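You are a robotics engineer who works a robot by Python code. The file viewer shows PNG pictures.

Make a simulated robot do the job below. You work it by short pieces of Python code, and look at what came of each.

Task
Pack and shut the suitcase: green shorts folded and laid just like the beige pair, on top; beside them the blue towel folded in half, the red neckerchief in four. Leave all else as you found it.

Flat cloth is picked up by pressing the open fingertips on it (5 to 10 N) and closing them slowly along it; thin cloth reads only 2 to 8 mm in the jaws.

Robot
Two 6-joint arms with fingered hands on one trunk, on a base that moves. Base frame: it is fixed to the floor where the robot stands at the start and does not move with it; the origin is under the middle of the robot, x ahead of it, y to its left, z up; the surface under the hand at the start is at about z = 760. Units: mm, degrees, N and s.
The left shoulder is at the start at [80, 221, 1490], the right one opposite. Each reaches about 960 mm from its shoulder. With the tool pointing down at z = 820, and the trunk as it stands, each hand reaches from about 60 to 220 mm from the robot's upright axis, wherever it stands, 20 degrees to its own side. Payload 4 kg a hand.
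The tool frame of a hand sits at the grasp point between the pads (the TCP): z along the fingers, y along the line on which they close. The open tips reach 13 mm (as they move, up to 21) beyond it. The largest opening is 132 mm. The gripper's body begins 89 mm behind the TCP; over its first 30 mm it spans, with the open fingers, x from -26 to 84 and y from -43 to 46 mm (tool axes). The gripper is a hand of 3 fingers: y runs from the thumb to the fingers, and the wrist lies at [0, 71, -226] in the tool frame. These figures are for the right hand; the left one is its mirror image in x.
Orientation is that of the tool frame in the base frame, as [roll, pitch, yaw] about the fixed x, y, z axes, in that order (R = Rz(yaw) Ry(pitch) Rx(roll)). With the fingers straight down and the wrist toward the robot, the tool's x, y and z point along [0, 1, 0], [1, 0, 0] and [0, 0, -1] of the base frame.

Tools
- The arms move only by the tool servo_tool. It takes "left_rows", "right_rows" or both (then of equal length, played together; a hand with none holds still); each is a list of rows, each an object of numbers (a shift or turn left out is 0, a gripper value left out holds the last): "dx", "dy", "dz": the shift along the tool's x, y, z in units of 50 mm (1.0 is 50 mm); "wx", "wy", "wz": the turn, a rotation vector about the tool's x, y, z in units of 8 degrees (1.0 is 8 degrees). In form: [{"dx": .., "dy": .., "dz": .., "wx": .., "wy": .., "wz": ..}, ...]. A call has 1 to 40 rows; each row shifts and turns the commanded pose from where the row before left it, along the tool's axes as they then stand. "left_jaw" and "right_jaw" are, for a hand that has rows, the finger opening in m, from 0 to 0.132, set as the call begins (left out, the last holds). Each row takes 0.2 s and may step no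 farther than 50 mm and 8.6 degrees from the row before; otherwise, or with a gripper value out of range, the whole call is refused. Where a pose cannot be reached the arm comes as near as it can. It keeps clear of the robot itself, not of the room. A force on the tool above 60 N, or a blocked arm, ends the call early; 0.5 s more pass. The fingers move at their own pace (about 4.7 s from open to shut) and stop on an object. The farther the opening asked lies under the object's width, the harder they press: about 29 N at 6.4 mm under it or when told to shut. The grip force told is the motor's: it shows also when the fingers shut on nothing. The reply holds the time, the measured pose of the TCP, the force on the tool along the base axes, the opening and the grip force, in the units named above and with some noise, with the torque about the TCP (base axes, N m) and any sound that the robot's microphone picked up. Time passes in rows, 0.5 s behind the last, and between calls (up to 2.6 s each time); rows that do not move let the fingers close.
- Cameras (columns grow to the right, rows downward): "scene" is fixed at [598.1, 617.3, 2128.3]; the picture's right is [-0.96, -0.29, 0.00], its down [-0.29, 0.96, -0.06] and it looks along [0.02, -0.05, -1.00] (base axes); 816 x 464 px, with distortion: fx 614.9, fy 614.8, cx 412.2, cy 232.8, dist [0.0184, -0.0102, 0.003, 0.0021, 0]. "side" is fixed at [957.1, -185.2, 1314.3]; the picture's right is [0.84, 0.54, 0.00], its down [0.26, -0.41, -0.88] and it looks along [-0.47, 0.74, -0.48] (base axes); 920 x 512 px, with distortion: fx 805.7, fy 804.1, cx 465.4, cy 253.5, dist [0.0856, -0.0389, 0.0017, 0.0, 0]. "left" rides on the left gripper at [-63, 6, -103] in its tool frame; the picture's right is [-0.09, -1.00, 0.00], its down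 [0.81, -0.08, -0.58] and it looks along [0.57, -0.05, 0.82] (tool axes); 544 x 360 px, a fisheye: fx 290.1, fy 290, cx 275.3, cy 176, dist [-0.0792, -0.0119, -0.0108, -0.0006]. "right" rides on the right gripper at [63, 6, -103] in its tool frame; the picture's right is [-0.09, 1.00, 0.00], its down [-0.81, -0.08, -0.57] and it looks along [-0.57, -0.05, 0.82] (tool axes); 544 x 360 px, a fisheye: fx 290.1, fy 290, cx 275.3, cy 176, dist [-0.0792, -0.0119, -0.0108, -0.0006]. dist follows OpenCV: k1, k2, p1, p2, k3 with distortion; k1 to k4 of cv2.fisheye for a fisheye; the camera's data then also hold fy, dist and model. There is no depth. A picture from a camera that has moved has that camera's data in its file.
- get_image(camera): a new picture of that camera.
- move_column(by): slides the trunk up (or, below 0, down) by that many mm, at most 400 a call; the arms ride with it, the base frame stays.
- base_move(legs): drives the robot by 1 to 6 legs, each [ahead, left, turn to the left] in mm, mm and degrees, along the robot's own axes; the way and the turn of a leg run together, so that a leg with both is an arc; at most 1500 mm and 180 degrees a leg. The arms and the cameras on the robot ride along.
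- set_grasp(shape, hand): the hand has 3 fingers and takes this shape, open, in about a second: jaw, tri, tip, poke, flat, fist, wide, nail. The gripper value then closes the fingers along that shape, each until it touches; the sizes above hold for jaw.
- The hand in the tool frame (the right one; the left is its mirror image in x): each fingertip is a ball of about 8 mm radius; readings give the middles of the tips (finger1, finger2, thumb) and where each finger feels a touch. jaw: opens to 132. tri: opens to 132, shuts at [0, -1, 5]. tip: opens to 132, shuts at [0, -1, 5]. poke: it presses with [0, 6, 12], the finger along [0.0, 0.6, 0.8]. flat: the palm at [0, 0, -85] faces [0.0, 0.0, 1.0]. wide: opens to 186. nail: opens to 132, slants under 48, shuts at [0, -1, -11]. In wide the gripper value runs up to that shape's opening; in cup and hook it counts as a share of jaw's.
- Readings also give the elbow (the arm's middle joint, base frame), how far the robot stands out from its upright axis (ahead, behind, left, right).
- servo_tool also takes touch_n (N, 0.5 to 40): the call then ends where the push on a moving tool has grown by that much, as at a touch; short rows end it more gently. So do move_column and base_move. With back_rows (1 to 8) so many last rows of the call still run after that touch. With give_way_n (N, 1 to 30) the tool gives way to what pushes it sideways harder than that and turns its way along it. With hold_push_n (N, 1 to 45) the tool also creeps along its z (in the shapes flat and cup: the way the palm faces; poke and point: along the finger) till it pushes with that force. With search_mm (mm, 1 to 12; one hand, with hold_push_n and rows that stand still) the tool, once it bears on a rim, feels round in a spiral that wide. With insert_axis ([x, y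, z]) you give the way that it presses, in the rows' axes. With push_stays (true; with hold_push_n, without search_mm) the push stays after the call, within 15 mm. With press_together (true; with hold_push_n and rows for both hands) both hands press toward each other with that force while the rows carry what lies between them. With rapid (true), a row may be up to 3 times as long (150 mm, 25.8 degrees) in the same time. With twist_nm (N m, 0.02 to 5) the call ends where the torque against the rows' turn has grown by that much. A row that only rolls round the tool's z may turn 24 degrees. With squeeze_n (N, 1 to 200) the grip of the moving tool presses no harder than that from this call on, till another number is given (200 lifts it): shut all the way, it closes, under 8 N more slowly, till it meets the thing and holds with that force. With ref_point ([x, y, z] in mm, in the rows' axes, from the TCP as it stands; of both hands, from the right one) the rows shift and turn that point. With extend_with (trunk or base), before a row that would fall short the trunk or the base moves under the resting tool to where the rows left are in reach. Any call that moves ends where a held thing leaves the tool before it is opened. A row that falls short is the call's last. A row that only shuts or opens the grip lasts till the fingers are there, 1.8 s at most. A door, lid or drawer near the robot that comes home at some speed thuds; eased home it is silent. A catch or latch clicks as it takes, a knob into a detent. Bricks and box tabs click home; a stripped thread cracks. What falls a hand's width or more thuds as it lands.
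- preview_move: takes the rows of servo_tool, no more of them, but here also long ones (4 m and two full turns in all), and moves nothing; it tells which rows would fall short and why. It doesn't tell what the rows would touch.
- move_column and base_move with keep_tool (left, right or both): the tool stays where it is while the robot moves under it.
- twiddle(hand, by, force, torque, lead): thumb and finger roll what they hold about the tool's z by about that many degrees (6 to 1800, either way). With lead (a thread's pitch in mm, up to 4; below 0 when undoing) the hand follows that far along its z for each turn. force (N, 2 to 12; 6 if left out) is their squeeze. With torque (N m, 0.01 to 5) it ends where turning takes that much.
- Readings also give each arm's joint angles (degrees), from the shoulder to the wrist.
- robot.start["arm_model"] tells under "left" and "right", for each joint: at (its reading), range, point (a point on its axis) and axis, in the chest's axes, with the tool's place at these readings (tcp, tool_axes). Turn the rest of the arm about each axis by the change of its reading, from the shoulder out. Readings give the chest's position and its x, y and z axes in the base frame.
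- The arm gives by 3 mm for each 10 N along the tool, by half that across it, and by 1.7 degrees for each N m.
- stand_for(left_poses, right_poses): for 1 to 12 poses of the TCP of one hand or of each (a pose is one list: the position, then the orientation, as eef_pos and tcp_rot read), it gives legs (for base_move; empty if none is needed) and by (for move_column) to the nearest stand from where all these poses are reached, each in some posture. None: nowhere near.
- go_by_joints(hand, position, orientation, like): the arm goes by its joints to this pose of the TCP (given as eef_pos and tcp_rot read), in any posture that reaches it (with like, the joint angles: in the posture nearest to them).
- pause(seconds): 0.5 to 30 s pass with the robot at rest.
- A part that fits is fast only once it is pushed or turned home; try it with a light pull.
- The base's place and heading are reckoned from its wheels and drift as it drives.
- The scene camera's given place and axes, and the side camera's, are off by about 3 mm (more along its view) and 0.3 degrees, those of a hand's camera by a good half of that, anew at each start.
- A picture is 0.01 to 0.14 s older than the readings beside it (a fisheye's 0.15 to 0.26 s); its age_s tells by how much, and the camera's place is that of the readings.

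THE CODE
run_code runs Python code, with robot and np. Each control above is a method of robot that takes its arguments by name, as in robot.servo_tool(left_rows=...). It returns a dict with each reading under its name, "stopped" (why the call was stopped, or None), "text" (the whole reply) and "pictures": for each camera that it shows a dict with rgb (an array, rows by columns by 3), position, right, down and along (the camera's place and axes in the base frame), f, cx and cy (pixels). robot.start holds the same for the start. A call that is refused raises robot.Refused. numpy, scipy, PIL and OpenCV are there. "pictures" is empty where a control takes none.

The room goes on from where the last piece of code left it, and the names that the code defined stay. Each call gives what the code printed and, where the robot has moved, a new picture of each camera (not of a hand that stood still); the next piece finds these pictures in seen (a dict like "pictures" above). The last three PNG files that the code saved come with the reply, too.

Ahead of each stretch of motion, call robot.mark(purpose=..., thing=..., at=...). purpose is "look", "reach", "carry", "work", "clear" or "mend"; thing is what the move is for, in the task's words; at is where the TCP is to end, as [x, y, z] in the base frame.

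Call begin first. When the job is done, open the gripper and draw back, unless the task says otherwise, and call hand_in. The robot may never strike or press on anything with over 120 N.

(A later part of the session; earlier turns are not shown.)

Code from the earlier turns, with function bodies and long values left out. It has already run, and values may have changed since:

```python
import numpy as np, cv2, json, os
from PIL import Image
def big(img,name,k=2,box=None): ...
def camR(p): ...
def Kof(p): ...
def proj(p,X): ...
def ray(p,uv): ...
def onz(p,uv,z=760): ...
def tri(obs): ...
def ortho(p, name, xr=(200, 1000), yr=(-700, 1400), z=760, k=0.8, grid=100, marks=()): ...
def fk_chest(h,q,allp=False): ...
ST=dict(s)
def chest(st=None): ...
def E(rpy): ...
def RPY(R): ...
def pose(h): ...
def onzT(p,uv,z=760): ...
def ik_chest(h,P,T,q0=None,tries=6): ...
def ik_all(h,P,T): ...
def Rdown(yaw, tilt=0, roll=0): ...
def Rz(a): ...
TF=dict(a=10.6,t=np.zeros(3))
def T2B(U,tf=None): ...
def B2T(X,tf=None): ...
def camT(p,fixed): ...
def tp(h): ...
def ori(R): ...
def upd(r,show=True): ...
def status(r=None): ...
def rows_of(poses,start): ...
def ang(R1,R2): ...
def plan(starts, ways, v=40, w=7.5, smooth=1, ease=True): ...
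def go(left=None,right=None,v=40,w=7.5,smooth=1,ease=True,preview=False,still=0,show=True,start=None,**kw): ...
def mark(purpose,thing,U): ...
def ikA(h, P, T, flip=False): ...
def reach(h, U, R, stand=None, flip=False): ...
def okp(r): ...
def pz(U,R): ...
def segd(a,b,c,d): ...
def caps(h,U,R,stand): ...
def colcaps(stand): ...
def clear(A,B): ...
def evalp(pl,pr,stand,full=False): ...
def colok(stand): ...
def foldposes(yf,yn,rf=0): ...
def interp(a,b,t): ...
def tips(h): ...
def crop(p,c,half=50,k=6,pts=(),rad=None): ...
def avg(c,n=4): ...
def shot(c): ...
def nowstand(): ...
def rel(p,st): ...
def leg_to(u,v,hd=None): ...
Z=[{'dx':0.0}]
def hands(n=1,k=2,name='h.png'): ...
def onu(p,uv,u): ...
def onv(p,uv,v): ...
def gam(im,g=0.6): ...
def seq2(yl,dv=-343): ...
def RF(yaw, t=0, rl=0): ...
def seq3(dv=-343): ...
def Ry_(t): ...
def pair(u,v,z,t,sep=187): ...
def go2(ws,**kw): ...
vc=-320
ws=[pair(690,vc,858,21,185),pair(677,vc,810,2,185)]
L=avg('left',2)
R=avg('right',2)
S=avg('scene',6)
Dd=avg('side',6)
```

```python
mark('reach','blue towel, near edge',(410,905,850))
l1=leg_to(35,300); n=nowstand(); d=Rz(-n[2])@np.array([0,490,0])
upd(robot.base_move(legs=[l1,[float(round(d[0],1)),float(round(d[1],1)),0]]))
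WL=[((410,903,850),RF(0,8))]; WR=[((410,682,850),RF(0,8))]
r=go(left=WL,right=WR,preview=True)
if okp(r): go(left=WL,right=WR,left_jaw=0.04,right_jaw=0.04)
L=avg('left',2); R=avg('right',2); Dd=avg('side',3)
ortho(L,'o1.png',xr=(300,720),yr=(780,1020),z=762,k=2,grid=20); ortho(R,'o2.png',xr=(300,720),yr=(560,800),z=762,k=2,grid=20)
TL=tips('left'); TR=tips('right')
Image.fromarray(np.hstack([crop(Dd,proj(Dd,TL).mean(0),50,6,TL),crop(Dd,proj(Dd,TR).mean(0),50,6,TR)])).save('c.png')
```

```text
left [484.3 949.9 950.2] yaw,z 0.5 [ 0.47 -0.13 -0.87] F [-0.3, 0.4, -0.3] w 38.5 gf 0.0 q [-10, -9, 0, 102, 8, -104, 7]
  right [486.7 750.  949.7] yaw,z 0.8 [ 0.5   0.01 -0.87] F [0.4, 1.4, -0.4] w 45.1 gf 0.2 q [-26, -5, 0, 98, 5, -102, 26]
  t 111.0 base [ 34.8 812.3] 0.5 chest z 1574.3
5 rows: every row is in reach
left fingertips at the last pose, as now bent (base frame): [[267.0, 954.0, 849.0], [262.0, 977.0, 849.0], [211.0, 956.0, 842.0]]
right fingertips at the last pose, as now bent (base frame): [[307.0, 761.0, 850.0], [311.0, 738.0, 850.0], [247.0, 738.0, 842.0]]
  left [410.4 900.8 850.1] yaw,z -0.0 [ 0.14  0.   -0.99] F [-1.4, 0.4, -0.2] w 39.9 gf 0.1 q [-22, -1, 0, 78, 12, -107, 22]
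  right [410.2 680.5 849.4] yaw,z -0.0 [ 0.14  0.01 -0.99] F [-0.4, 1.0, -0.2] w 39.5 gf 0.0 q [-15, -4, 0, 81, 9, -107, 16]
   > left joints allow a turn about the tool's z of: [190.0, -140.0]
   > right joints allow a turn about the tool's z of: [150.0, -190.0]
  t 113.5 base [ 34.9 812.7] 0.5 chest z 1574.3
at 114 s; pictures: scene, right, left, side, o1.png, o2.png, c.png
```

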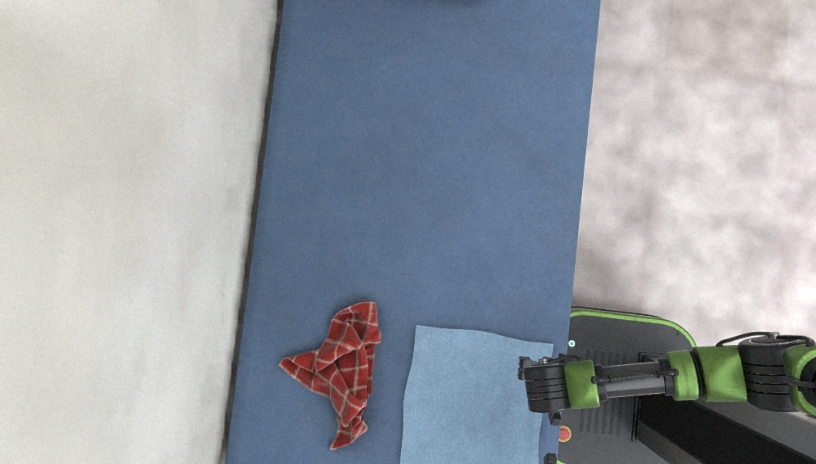

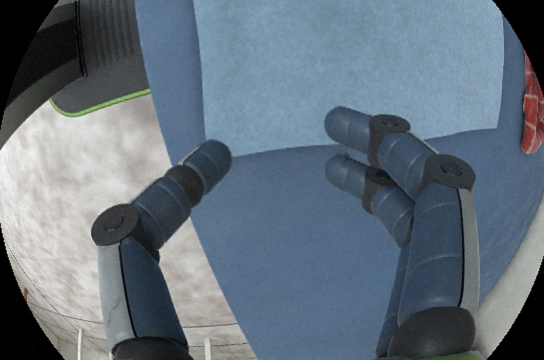

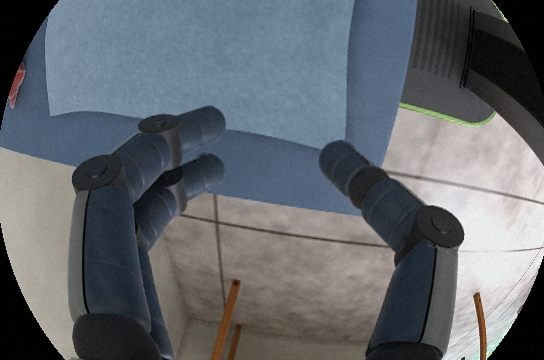

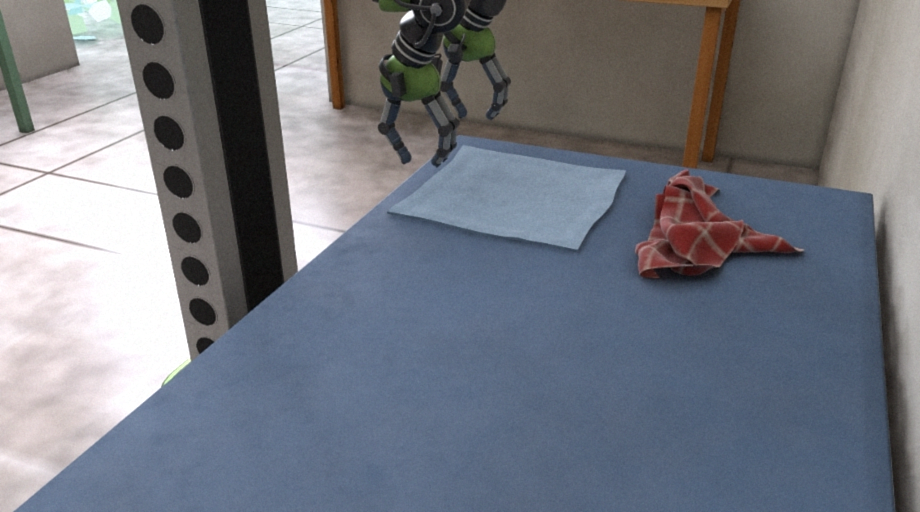

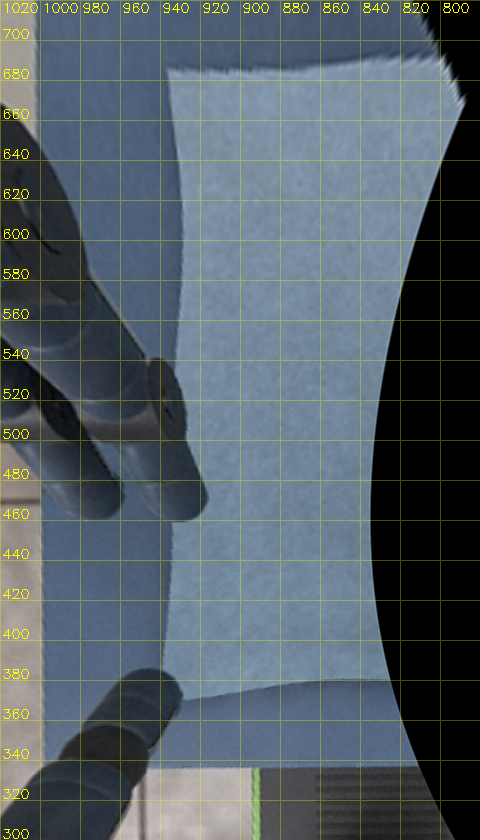

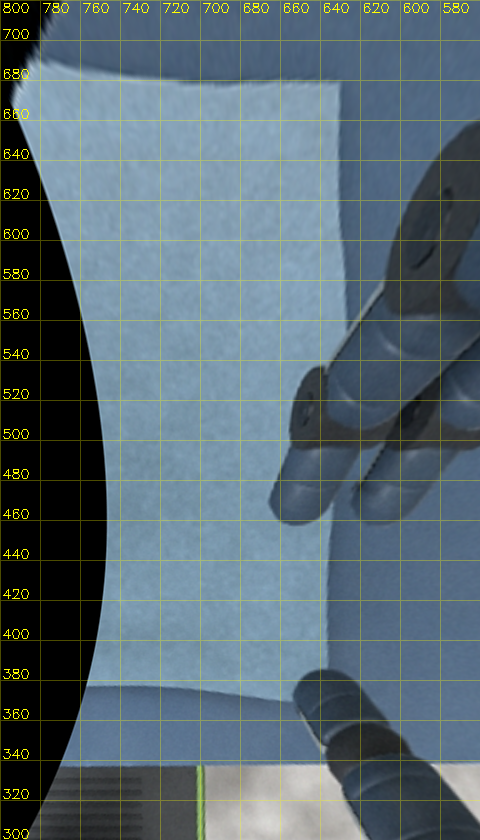

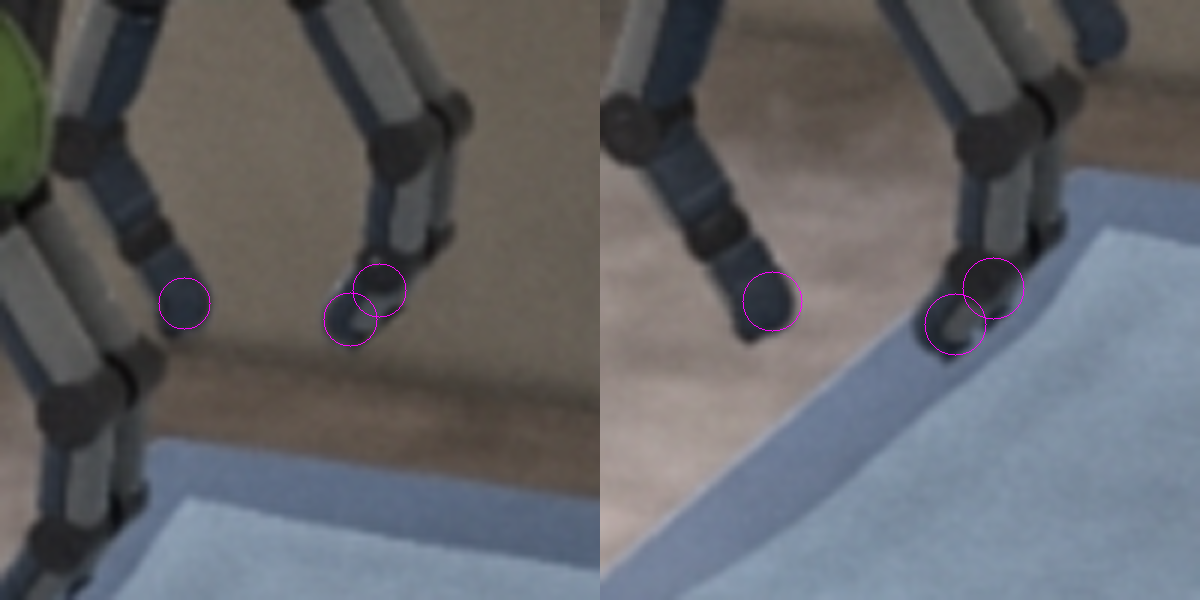

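```python
def pinch(hs,push=7,rows=10,shift=None,**kw):
    rr={h+'_rows':Z*6 for h in hs}
    upd(robot.servo_tool(hold_push_n=push,**rr))
    rr={h+'_rows':(([{'dy':shift[h]/50/6}]*6+Z*(rows-6)) if shift and h in shift else Z*rows) for h in hs}
    upd(robot.servo_tool(hold_push_n=push,**rr,**{h+'_jaw':0.0 for h in hs},**kw))
    print([ST[h+'_fingertips'] for h in hs])
mark('reach','blue towel, near edge',(410,903,775))
go(left=[((410,903,810),RF(0,0)),((410,903,781),None)],right=[((409,682,810),RF(0,0)),((409,682,781),None)],v=20,show=False)
mark('work','blue towel, pinch the near edge',(410,903,775))
pinch(['left','right'],7,9,{'left':8,'right':8}); hands(2)
```

```text
left [410.4 902.8 776.8] yaw,z 0.0 [ 0.01 -0.   -1.  ] F [-2.4, -0.2, 8.3] w 39.9 gf 0.0 q [-20, 12, 0, 47, 12, -96, 17]
  right [408.7 681.7 777.4] yaw,z -0.0 [-0.   -0.01 -1.  ] F [-1.8, 0.0, 6.5] w 39.2 gf 0.0 q [-14, 9, 0, 51, 9, -98, 13]
   > left joints allow a turn about the tool's z of: [190.0, -140.0]
   > right joints allow a turn about the tool's z of: [150.0, -180.0]
  t 117.0 base [ 34.8 812.8] 0.5 chest z 1574.3
  left [418.9 902.2 776.7] yaw,z 0.0 [ 0.01 -0.   -1.  ] F [-0.7, -0.5, 4.0] w 8.8 gf 29.1 q [-20, 13, 0, 45, 12, -96, 16]
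  right [418.3 682.7 778.1] yaw,z 0.0 [ 0. -0. -1.] F [1.3, 1.1, 7.1] w 0.3 gf 25.5 q [-14, 10, 0, 49, 9, -98, 12]
   > left joints allow a turn about the tool's z of: [190.0, -140.0]
   > right joints allow a turn about the tool's z of: [150.0, -180.0]
  t 119.5 base [ 34.9 812.7] 0.5 chest z 1574.3
[[[-11.7, 11.3, 3.1], [12.2, 6.7, 4.0], [0.2, -8.7, 1.6]], [[12.1, 6.1, 5.5], [-12.1, 6.7, 6.2], [-0.1, -13.9, 5.2]]]
at 120 s; pictures: scene, right, left, side, h.png
```

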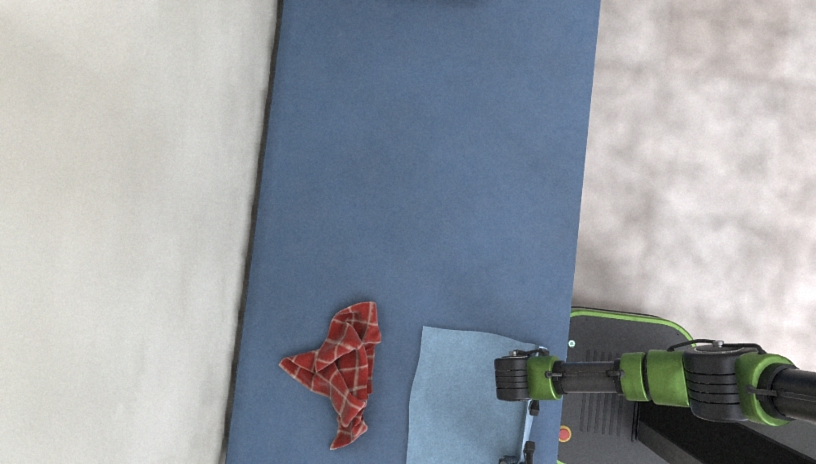

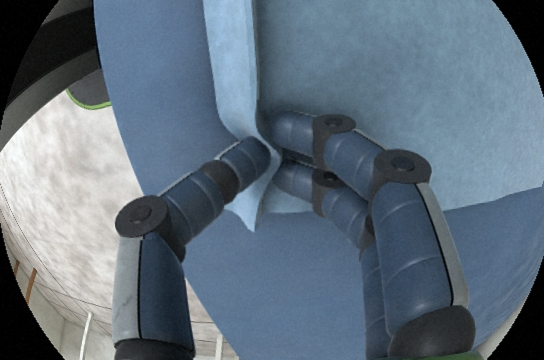

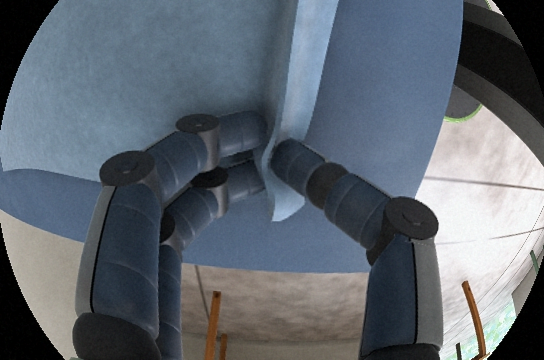

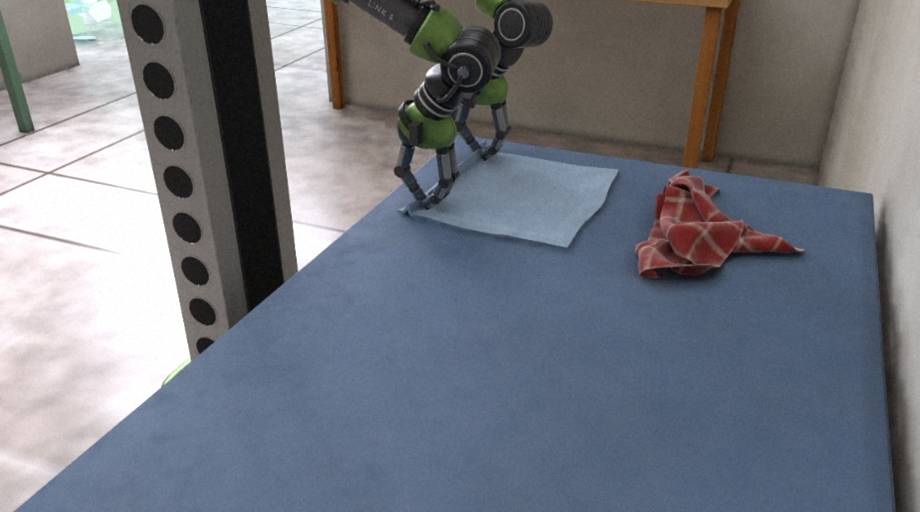

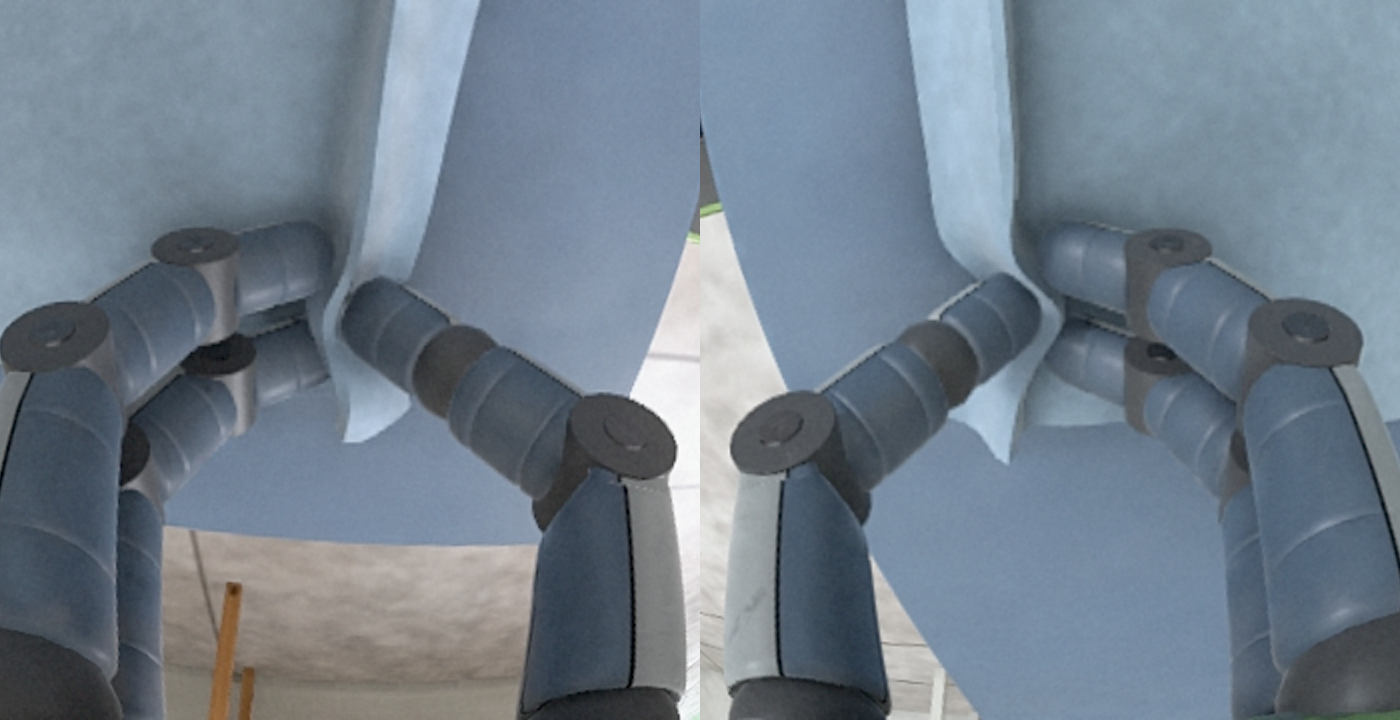

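```python
def pr(u,v,z,t,sep): return ((u,v+sep/2,z),RF(0,t)),((u,v-sep/2,z),RF(0,t))
ws=[pr(420,792.5,815,6,219),pr(470,792,930,35,218),pr(565,790,1165,72,218)]
r=go2(ws,v=[15,30,35],w=6,preview=True)
mark('carry','blue towel',(565,899,1165))
if okp(r): go2(ws,v=[15,30,35],w=6)
```

```text
16 rows: every row is in reach
left fingertips at the last pose, as now bent (base frame): [[399.0, 977.0, 1172.0], [393.0, 1000.0, 1168.0], [388.0, 987.0, 1155.0]]
right fingertips at the last pose, as now bent (base frame): [[434.0, 785.0, 1164.0], [437.0, 761.0, 1163.0], [430.0, 771.0, 1150.0]]
  left [ 565.7  898.7 1162.8] yaw,z -0.3 [ 0.95  0.   -0.31] F [0.5, -1.3, -0.9] w 8.4 gf 28.9 q [-28, -12, 0, 126, -14, -85, 25]
  right [ 565.5  680.1 1161.1] yaw,z 0.3 [ 0.95 -0.   -0.32] F [0.6, 3.0, -1.2] w 1.8 gf 28.9 q [-19, -15, 0, 128, -10, -83, 18]
   > left joints allow a turn about the tool's z of: [210.0, -120.0]
   > right joints allow a turn about the tool's z of: [130.0, -190.0]
  t 124.0 base [ 34.9 812.7] 0.5 chest z 1574.3
at 124 s; pictures: scene, right, left, side
```

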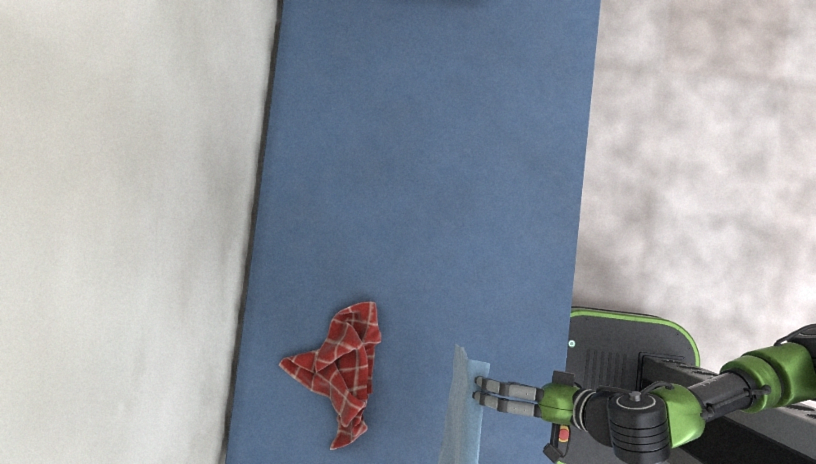

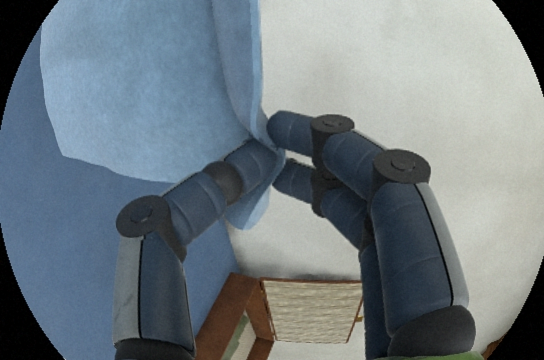

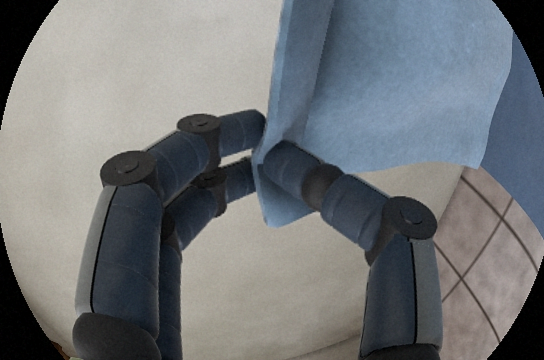

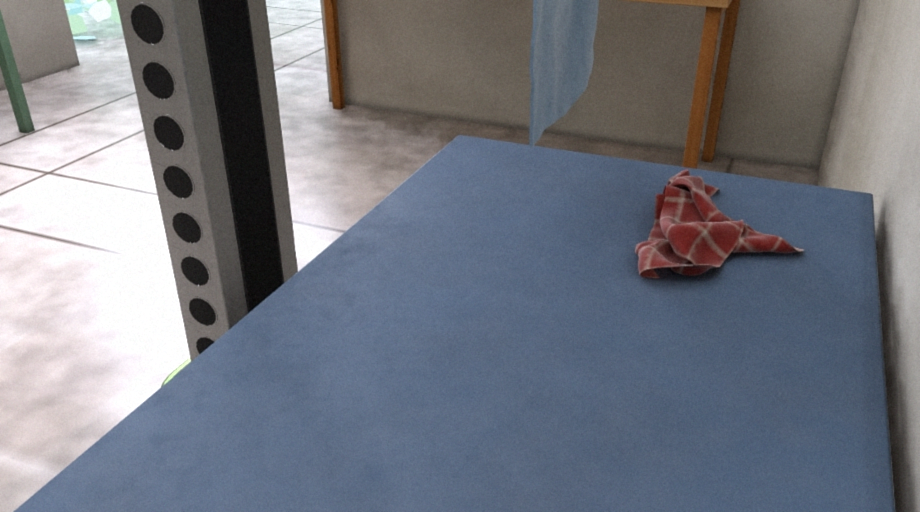

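```python
Dd=shot('side'); print('bottom corner',onv(Dd,[(535,146)],638))
for st in[(240,-470,0,1460),(200,-470,0,1460),(240,-470,0,1500)]:
    print(st,[evalp(*pr(u,-609,z,t,218),st,True)[0] for u,z,t in[(770,1048,72),(800,1020,72),(940,935,70),(900,860,55),(858,797,35),(858,797,45)]])
mark('carry','blue towel, to the suitcase',(770,-385,1165))
n=nowstand(); l1=leg_to(40,450); d=Rz(-n[2])@np.array([200,-905,0])
upd(robot.base_move(legs=[l1,[float(round(d[0],1)),float(round(d[1],1)),0]]))
```

```text
bottom corner [[599.5 638.  906.4]]
(240, -470, 0, 1460) [18.6, 26.5, 47.7, 40.0, 23.5, 31.0]
(200, -470, 0, 1460) [24.1, 32.2, 37.5, 28.2, -0.5, 16.4]
(240, -470, 0, 1500) [24.3, 32.4, 38.8, 29.0, 2.6, 15.6]
  left [ 781.9 -351.7 1162.8] yaw,z 0.2 [ 0.95  0.02 -0.31] F [0.1, -2.1, -0.5] w 8.4 gf 28.9 q [-28, -12, 0, 126, -14, -85, 25]
  right [ 786.8 -570.7 1160.8] yaw,z 1.0 [ 0.95  0.02 -0.32] F [0.4, 3.0, -0.7] w 1.8 gf 28.7 q [-19, -15, 0, 128, -10, -83, 18]
  t 132.3 base [ 259.2 -448.5] 1.5 chest z 1574.3
at 132 s; pictures: scene, right, left, side
```

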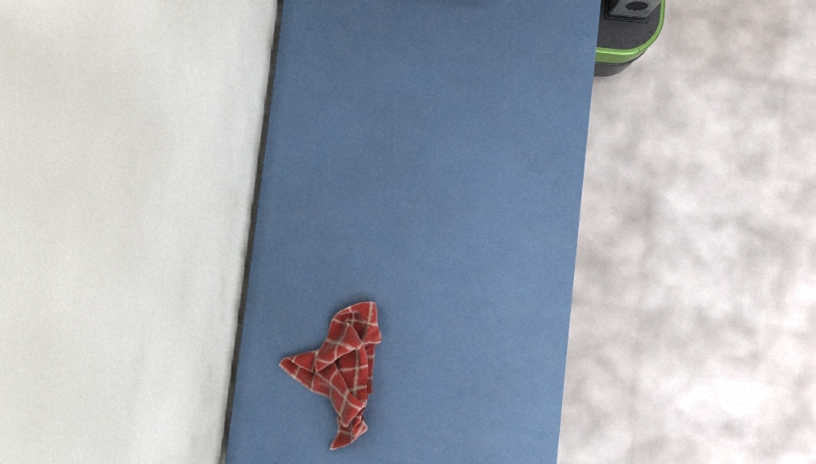

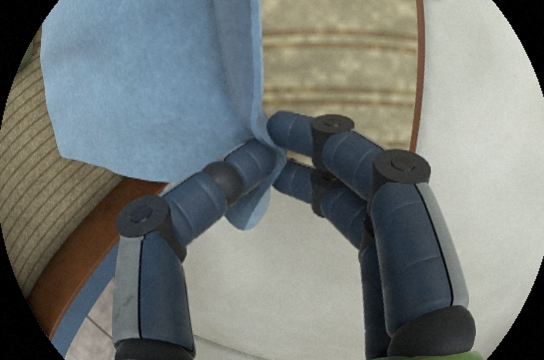

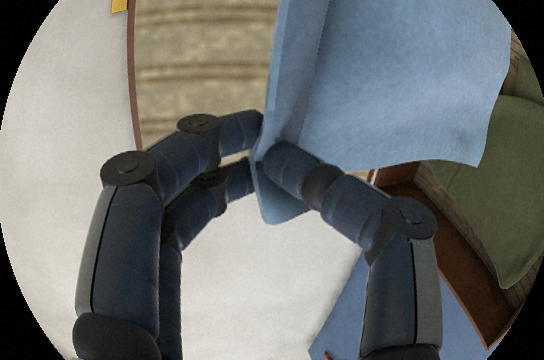

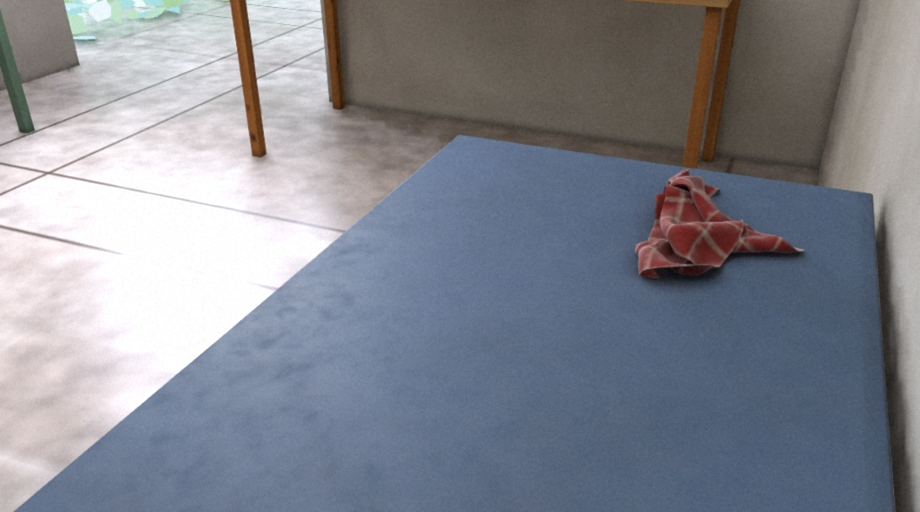

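```python
L=avg('left',2); R=avg('right',2); L['rgb']=gam(L['rgb']); R['rgb']=gam(R['rgb'])
ortho(L,'o1.png',xr=(560,1020),yr=(-560,-80),z=775,k=2,grid=50); ortho(R,'o2.png',xr=(560,1020),yr=(-900,-420),z=775,k=2,grid=50)
ortho(R,'o3.png',xr=(560,1020),yr=(-900,-420),z=875,k=2,grid=50)
```

```text
at 133 s; pictures: o1.png, o2.png, o3.png
```

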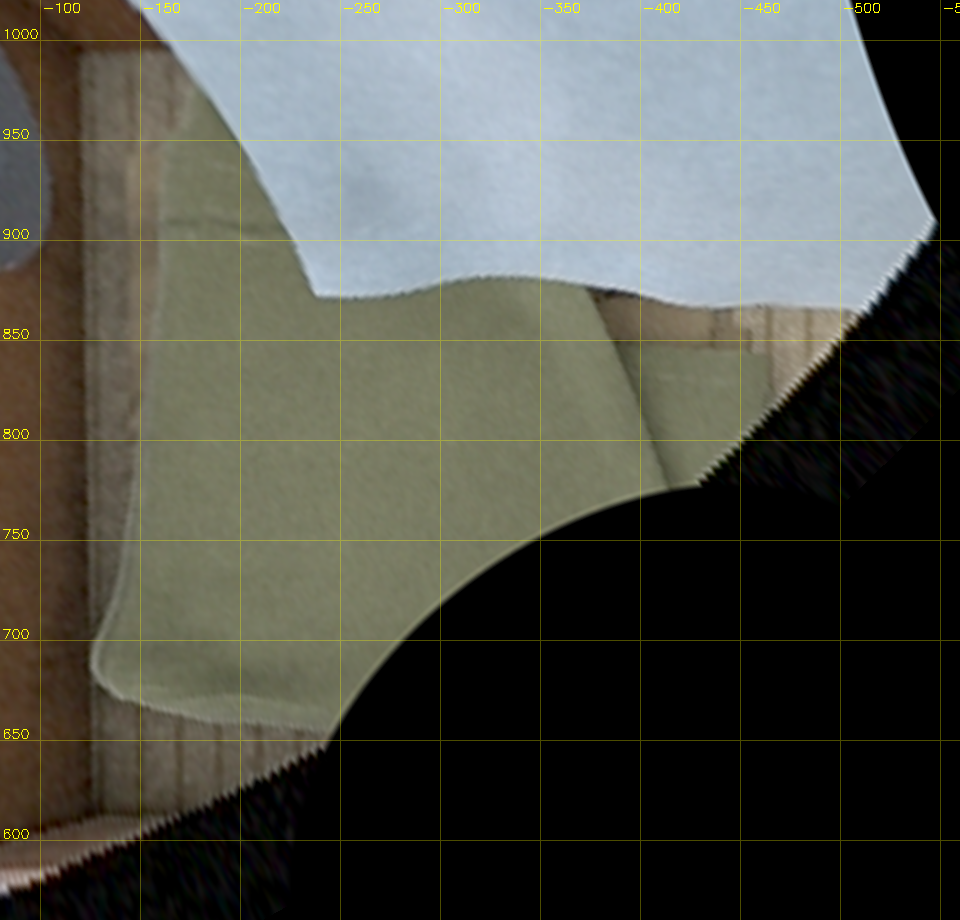

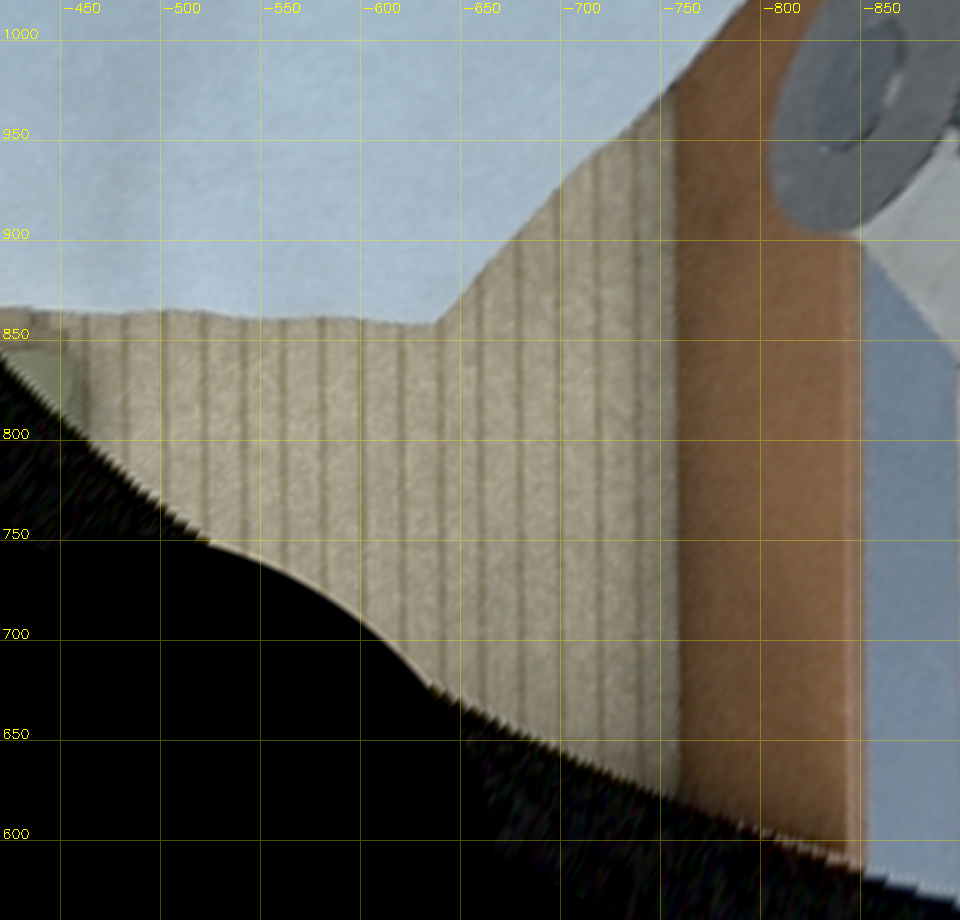

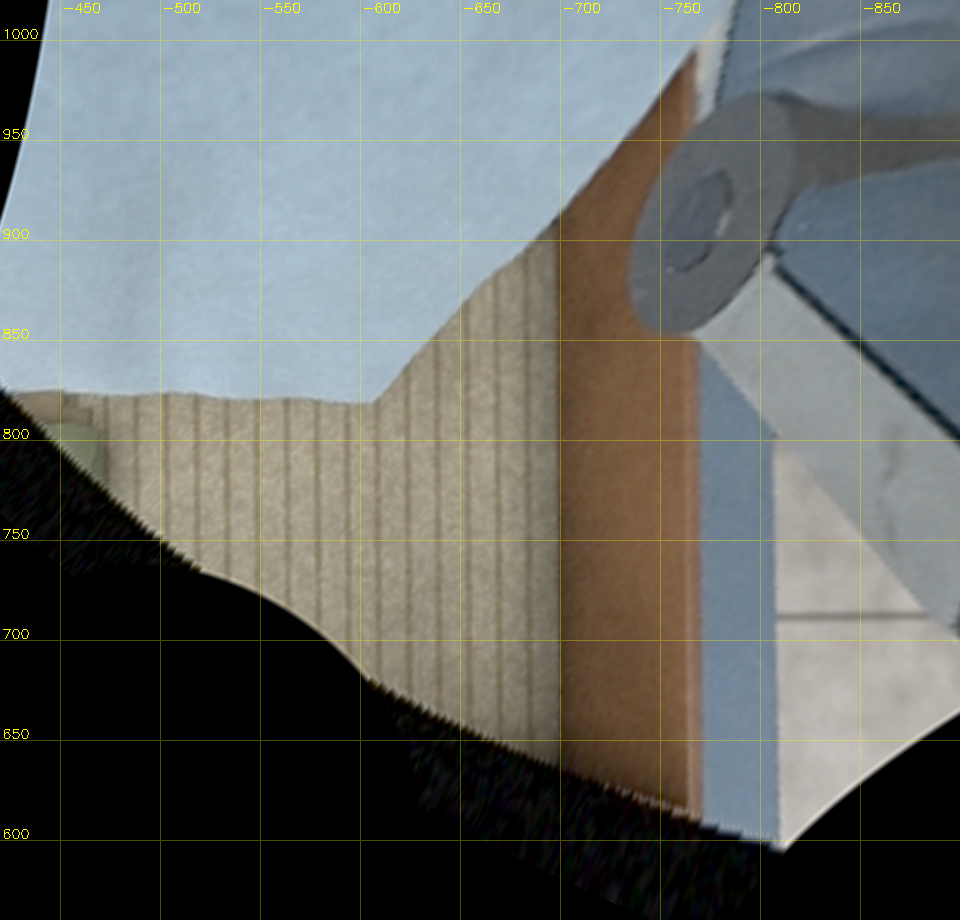

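```python
def fixTF(c,d,da):
    c=np.array([c[0],c[1],0.]); d=np.array([d[0],d[1],0.])
    TF['t']=TF['t']+Rz(TF['a'])@(c+d-Rz(da)@c); TF['a']+=da
fixTF((790,-462),(15,20),0.6); status()
vt=-613
mark('carry','blue towel, into the suitcase',(945,-504,915))
ws=[pr(745,vt,1163,74,218)]
go2(ws,v=30,show=False)
upd(robot.move_column(by=-112),False)
ws=[pr(755,vt,1026,72,218),pr(815,vt,1008,70,218),pr(938,vt,925,62,218)]
r=go2(ws,v=20,preview=True)
if okp(r): go2(ws,v=20)
L=avg('left',2); R=avg('right',2); L['rgb']=gam(L['rgb'],0.8); R['rgb']=gam(R['rgb'],0.8)
ortho(L,'o1.png',xr=(700,1020),yr=(-620,-350),z=777,k=2.5,grid=50); ortho(R,'o2.png',xr=(700,1020),yr=(-850,-580),z=777,k=2.5,grid=50)
```

```text
left [ 767.9 -371.5 1162.8] yaw,z -0.4 [ 0.95  0.01 -0.31] F [0.1, -2.1, -0.5] w 8.4 gf 28.9 q [-28, -12, 0, 126, -14, -85, 25]
  right [ 770.5 -590.5 1160.8] yaw,z 0.4 [ 0.95  0.01 -0.32] F [0.4, 3.0, -0.7] w 1.8 gf 28.7 q [-19, -15, 0, 128, -10, -83, 18]
  t 132.3 base [ 244.2 -462.8] 0.9 chest z 1574.3
13 rows: every row is in reach
left fingertips at the last pose, as now bent (base frame): [[1036.0, -308.0, 932.0], [1032.0, -284.0, 931.0], [1023.0, -299.0, 921.0]]
right fingertips at the last pose, as now bent (base frame): [[1072.0, -499.0, 927.0], [1076.0, -522.0, 926.0], [1065.0, -512.0, 916.0]]
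  left [ 938.4 -503.8  924.2] yaw,z 0.1 [ 0.88  0.01 -0.47] F [1.0, -0.4, 0.0] w 8.4 gf 29.1 q [-31, 23, 0, 67, -12, -71, 32]
  right [ 937.9 -721.1  925.1] yaw,z 0.5 [ 0.88  0.   -0.47] F [0.2, 2.2, -0.2] w 1.8 gf 29.1 q [6, 10, 0, 86, 2, -73, -6]
   > left joints allow a turn about the tool's z of: [220.0, -100.0]
   > right joints allow a turn about the tool's z of: [170.0, -160.0]
  t 141.3 base [ 244.  -462.5] 0.9 chest z 1462.1
at 141 s; pictures: scene, right, left, side, o1.png, o2.png
```

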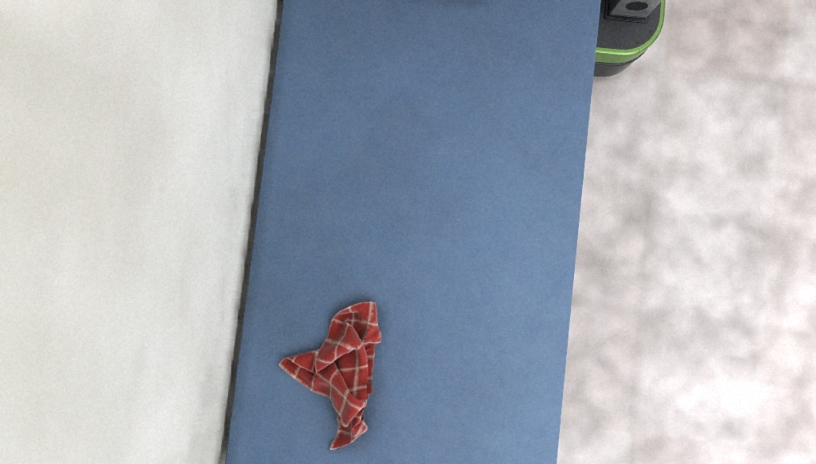

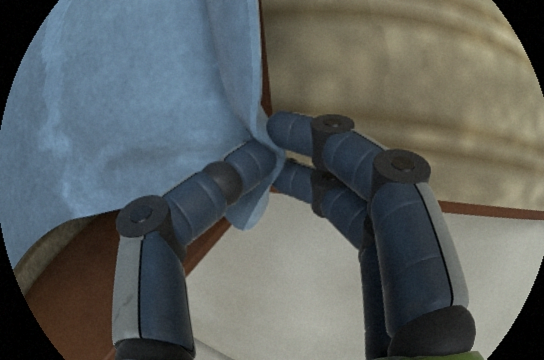

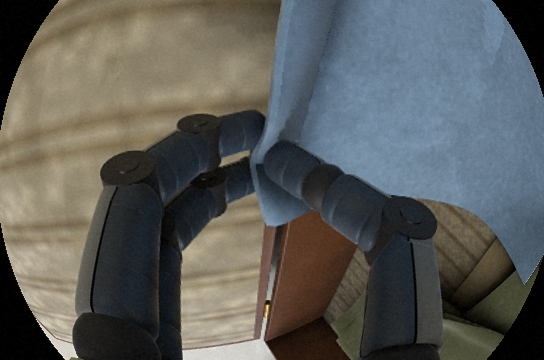

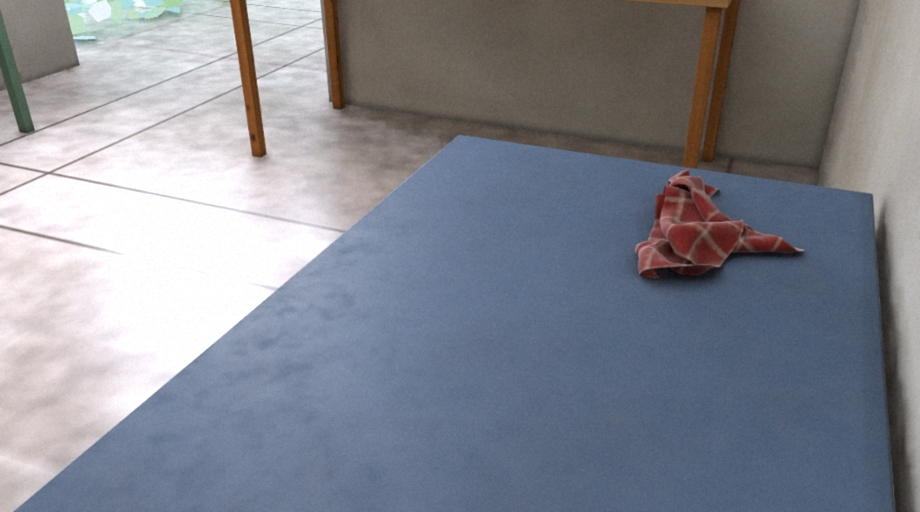

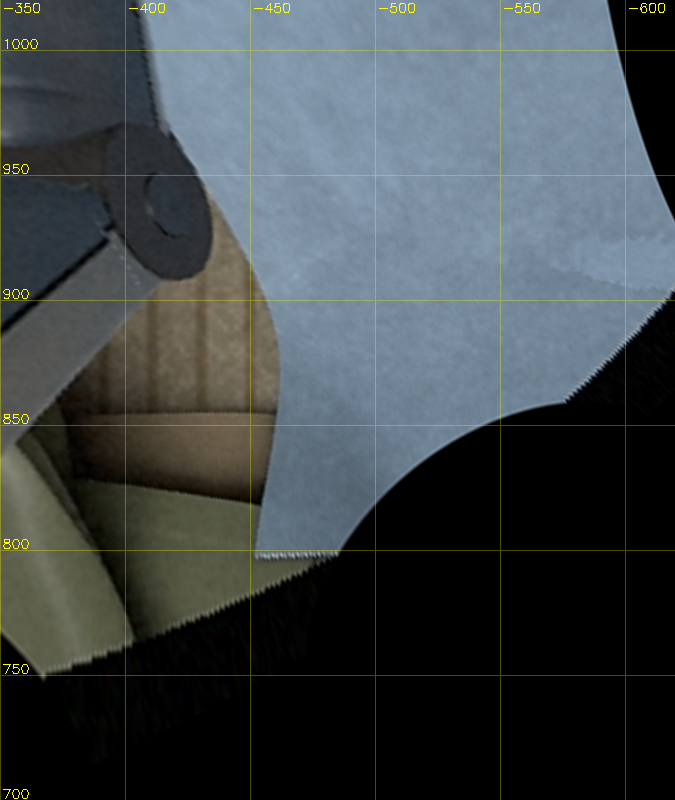

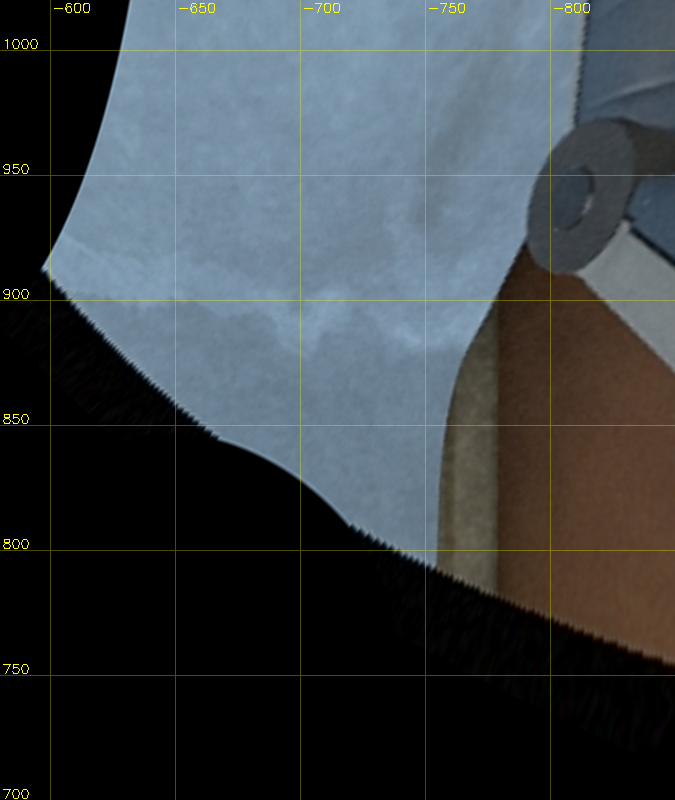

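```python
ws=[pr(951,vt-22,943,62,217),pr(951,vt-14,890,52,217)]
go2(ws,v=12,smooth=0.3)
L=avg('left',2); R=avg('right',2); L['rgb']=gam(L['rgb'],0.8); R['rgb']=gam(R['rgb'],0.8)
ortho(L,'o1.png',xr=(700,1020),yr=(-620,-350),z=777,k=2.5,grid=50); ortho(R,'o2.png',xr=(700,1020),yr=(-850,-580),z=777,k=2.5,grid=50)
```

```text
left [ 951.6 -518.3  890.4] yaw,z 0.2 [ 0.79 -0.   -0.61] F [0.6, -0.1, -0.3] w 8.4 gf 29.0 q [-30, 32, 0, 51, -6, -72, 30]
  right [ 951.3 -735.4  890.2] yaw,z -0.1 [ 0.78 -0.   -0.62] F [0.3, 2.1, -0.2] w 1.8 gf 29.1 q [7, 17, 0, 74, 1, -80, -6]
   > left joints allow a turn about the tool's z of: [220.0, -110.0]
   > right joints allow a turn about the tool's z of: [180.0, -150.0]
  t 143.5 base [ 244.  -462.5] 0.9 chest z 1462.1
at 144 s; pictures: scene, right, left, side, o1.png, o2.png
```

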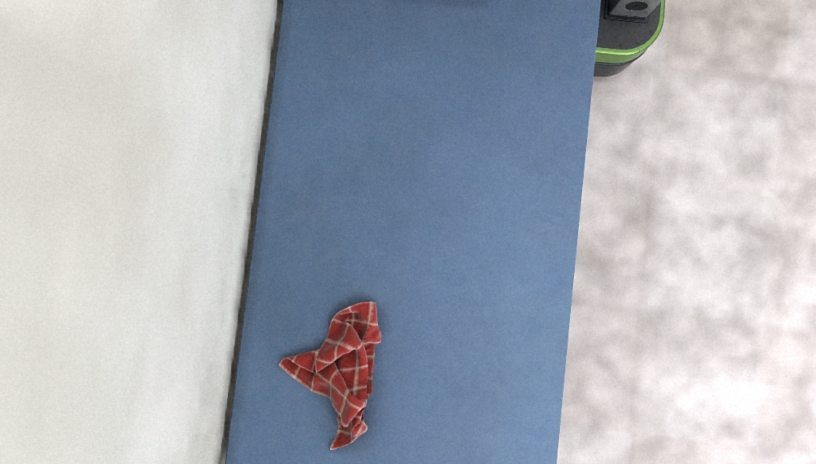

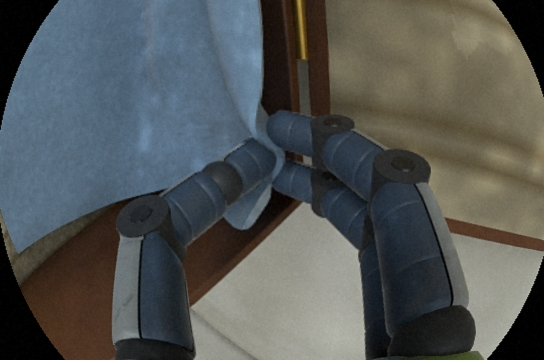

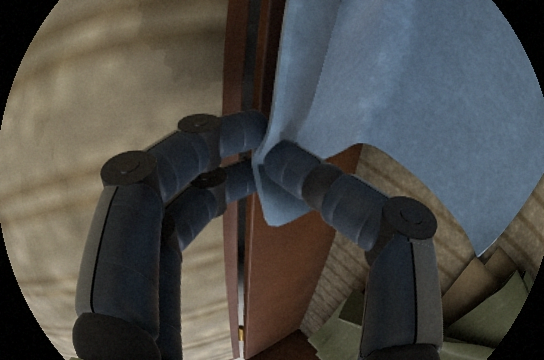

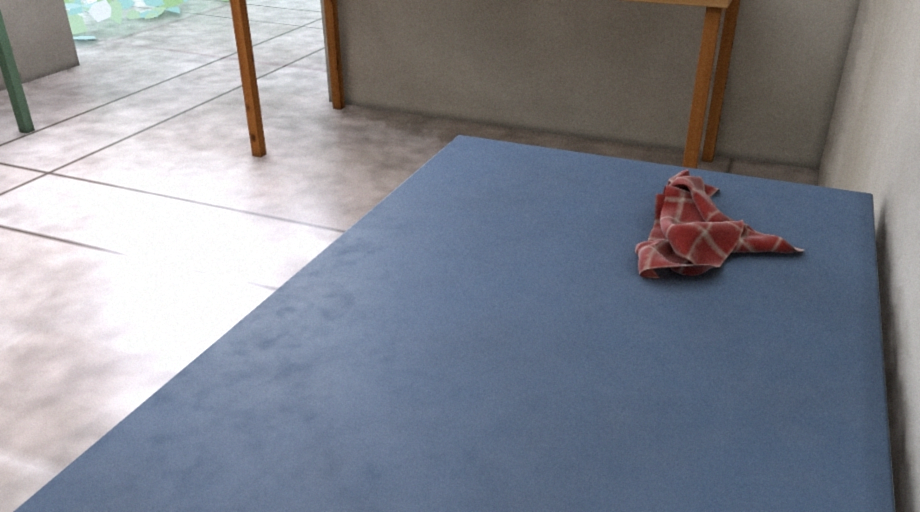

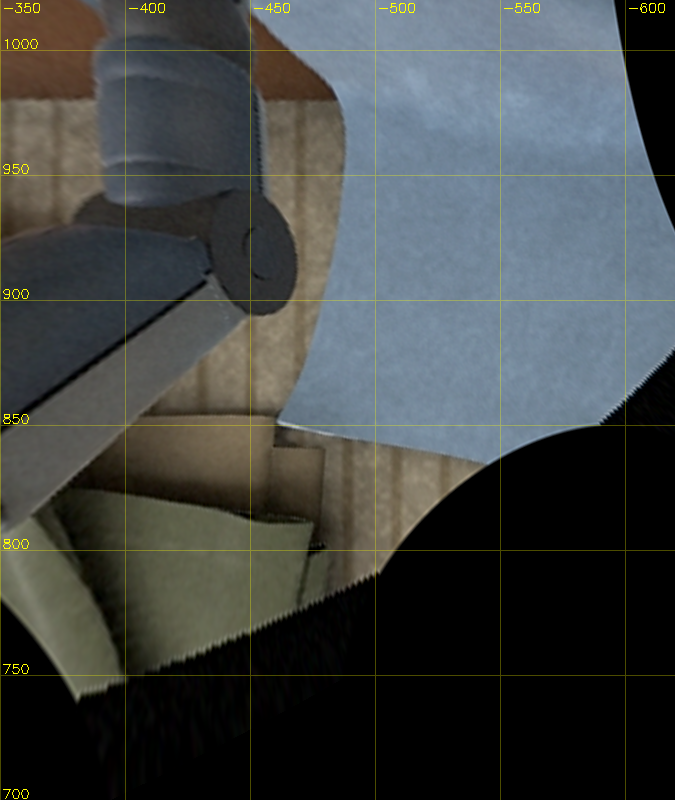

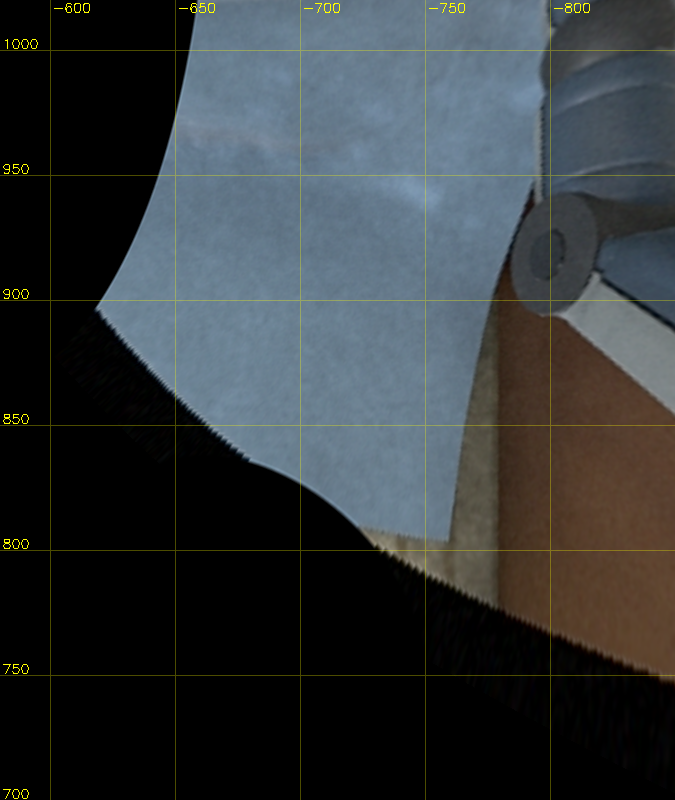

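```python
mark('mend','blue towel, square the lower half',(951,-504,895))
ws=[pr(950,-620,938,60,217),pr(950,-608,938,60,217),pr(951,-611,895,53,217)]
go2(ws,v=12,smooth=0.3)
L=avg('left',2); R=avg('right',2); L['rgb']=gam(L['rgb'],0.8); R['rgb']=gam(R['rgb'],0.8)
ortho(L,'o1.png',xr=(700,1020),yr=(-620,-350),z=777,k=2.5,grid=50); ortho(R,'o2.png',xr=(700,1020),yr=(-850,-580),z=777,k=2.5,grid=50)
```

```text
left [ 950.7 -501.9  894.9] yaw,z -0.4 [ 0.8  0.  -0.6] F [0.4, -0.6, 0.6] w 8.4 gf 29.1 q [-29, 30, 0, 56, -6, -74, 29]
  right [ 951.5 -719.9  894.7] yaw,z -0.1 [ 0.8 -0.  -0.6] F [0.1, 2.6, -0.1] w 1.8 gf 29.1 q [5, 16, 0, 76, 1, -79, -4]
   > left joints allow a turn about the tool's z of: [220.0, -110.0]
   > right joints allow a turn about the tool's z of: [180.0, -160.0]
  t 146.0 base [ 244.  -462.5] 0.9 chest z 1462.1
at 146 s; pictures: scene, right, left, side, o1.png, o2.png
```

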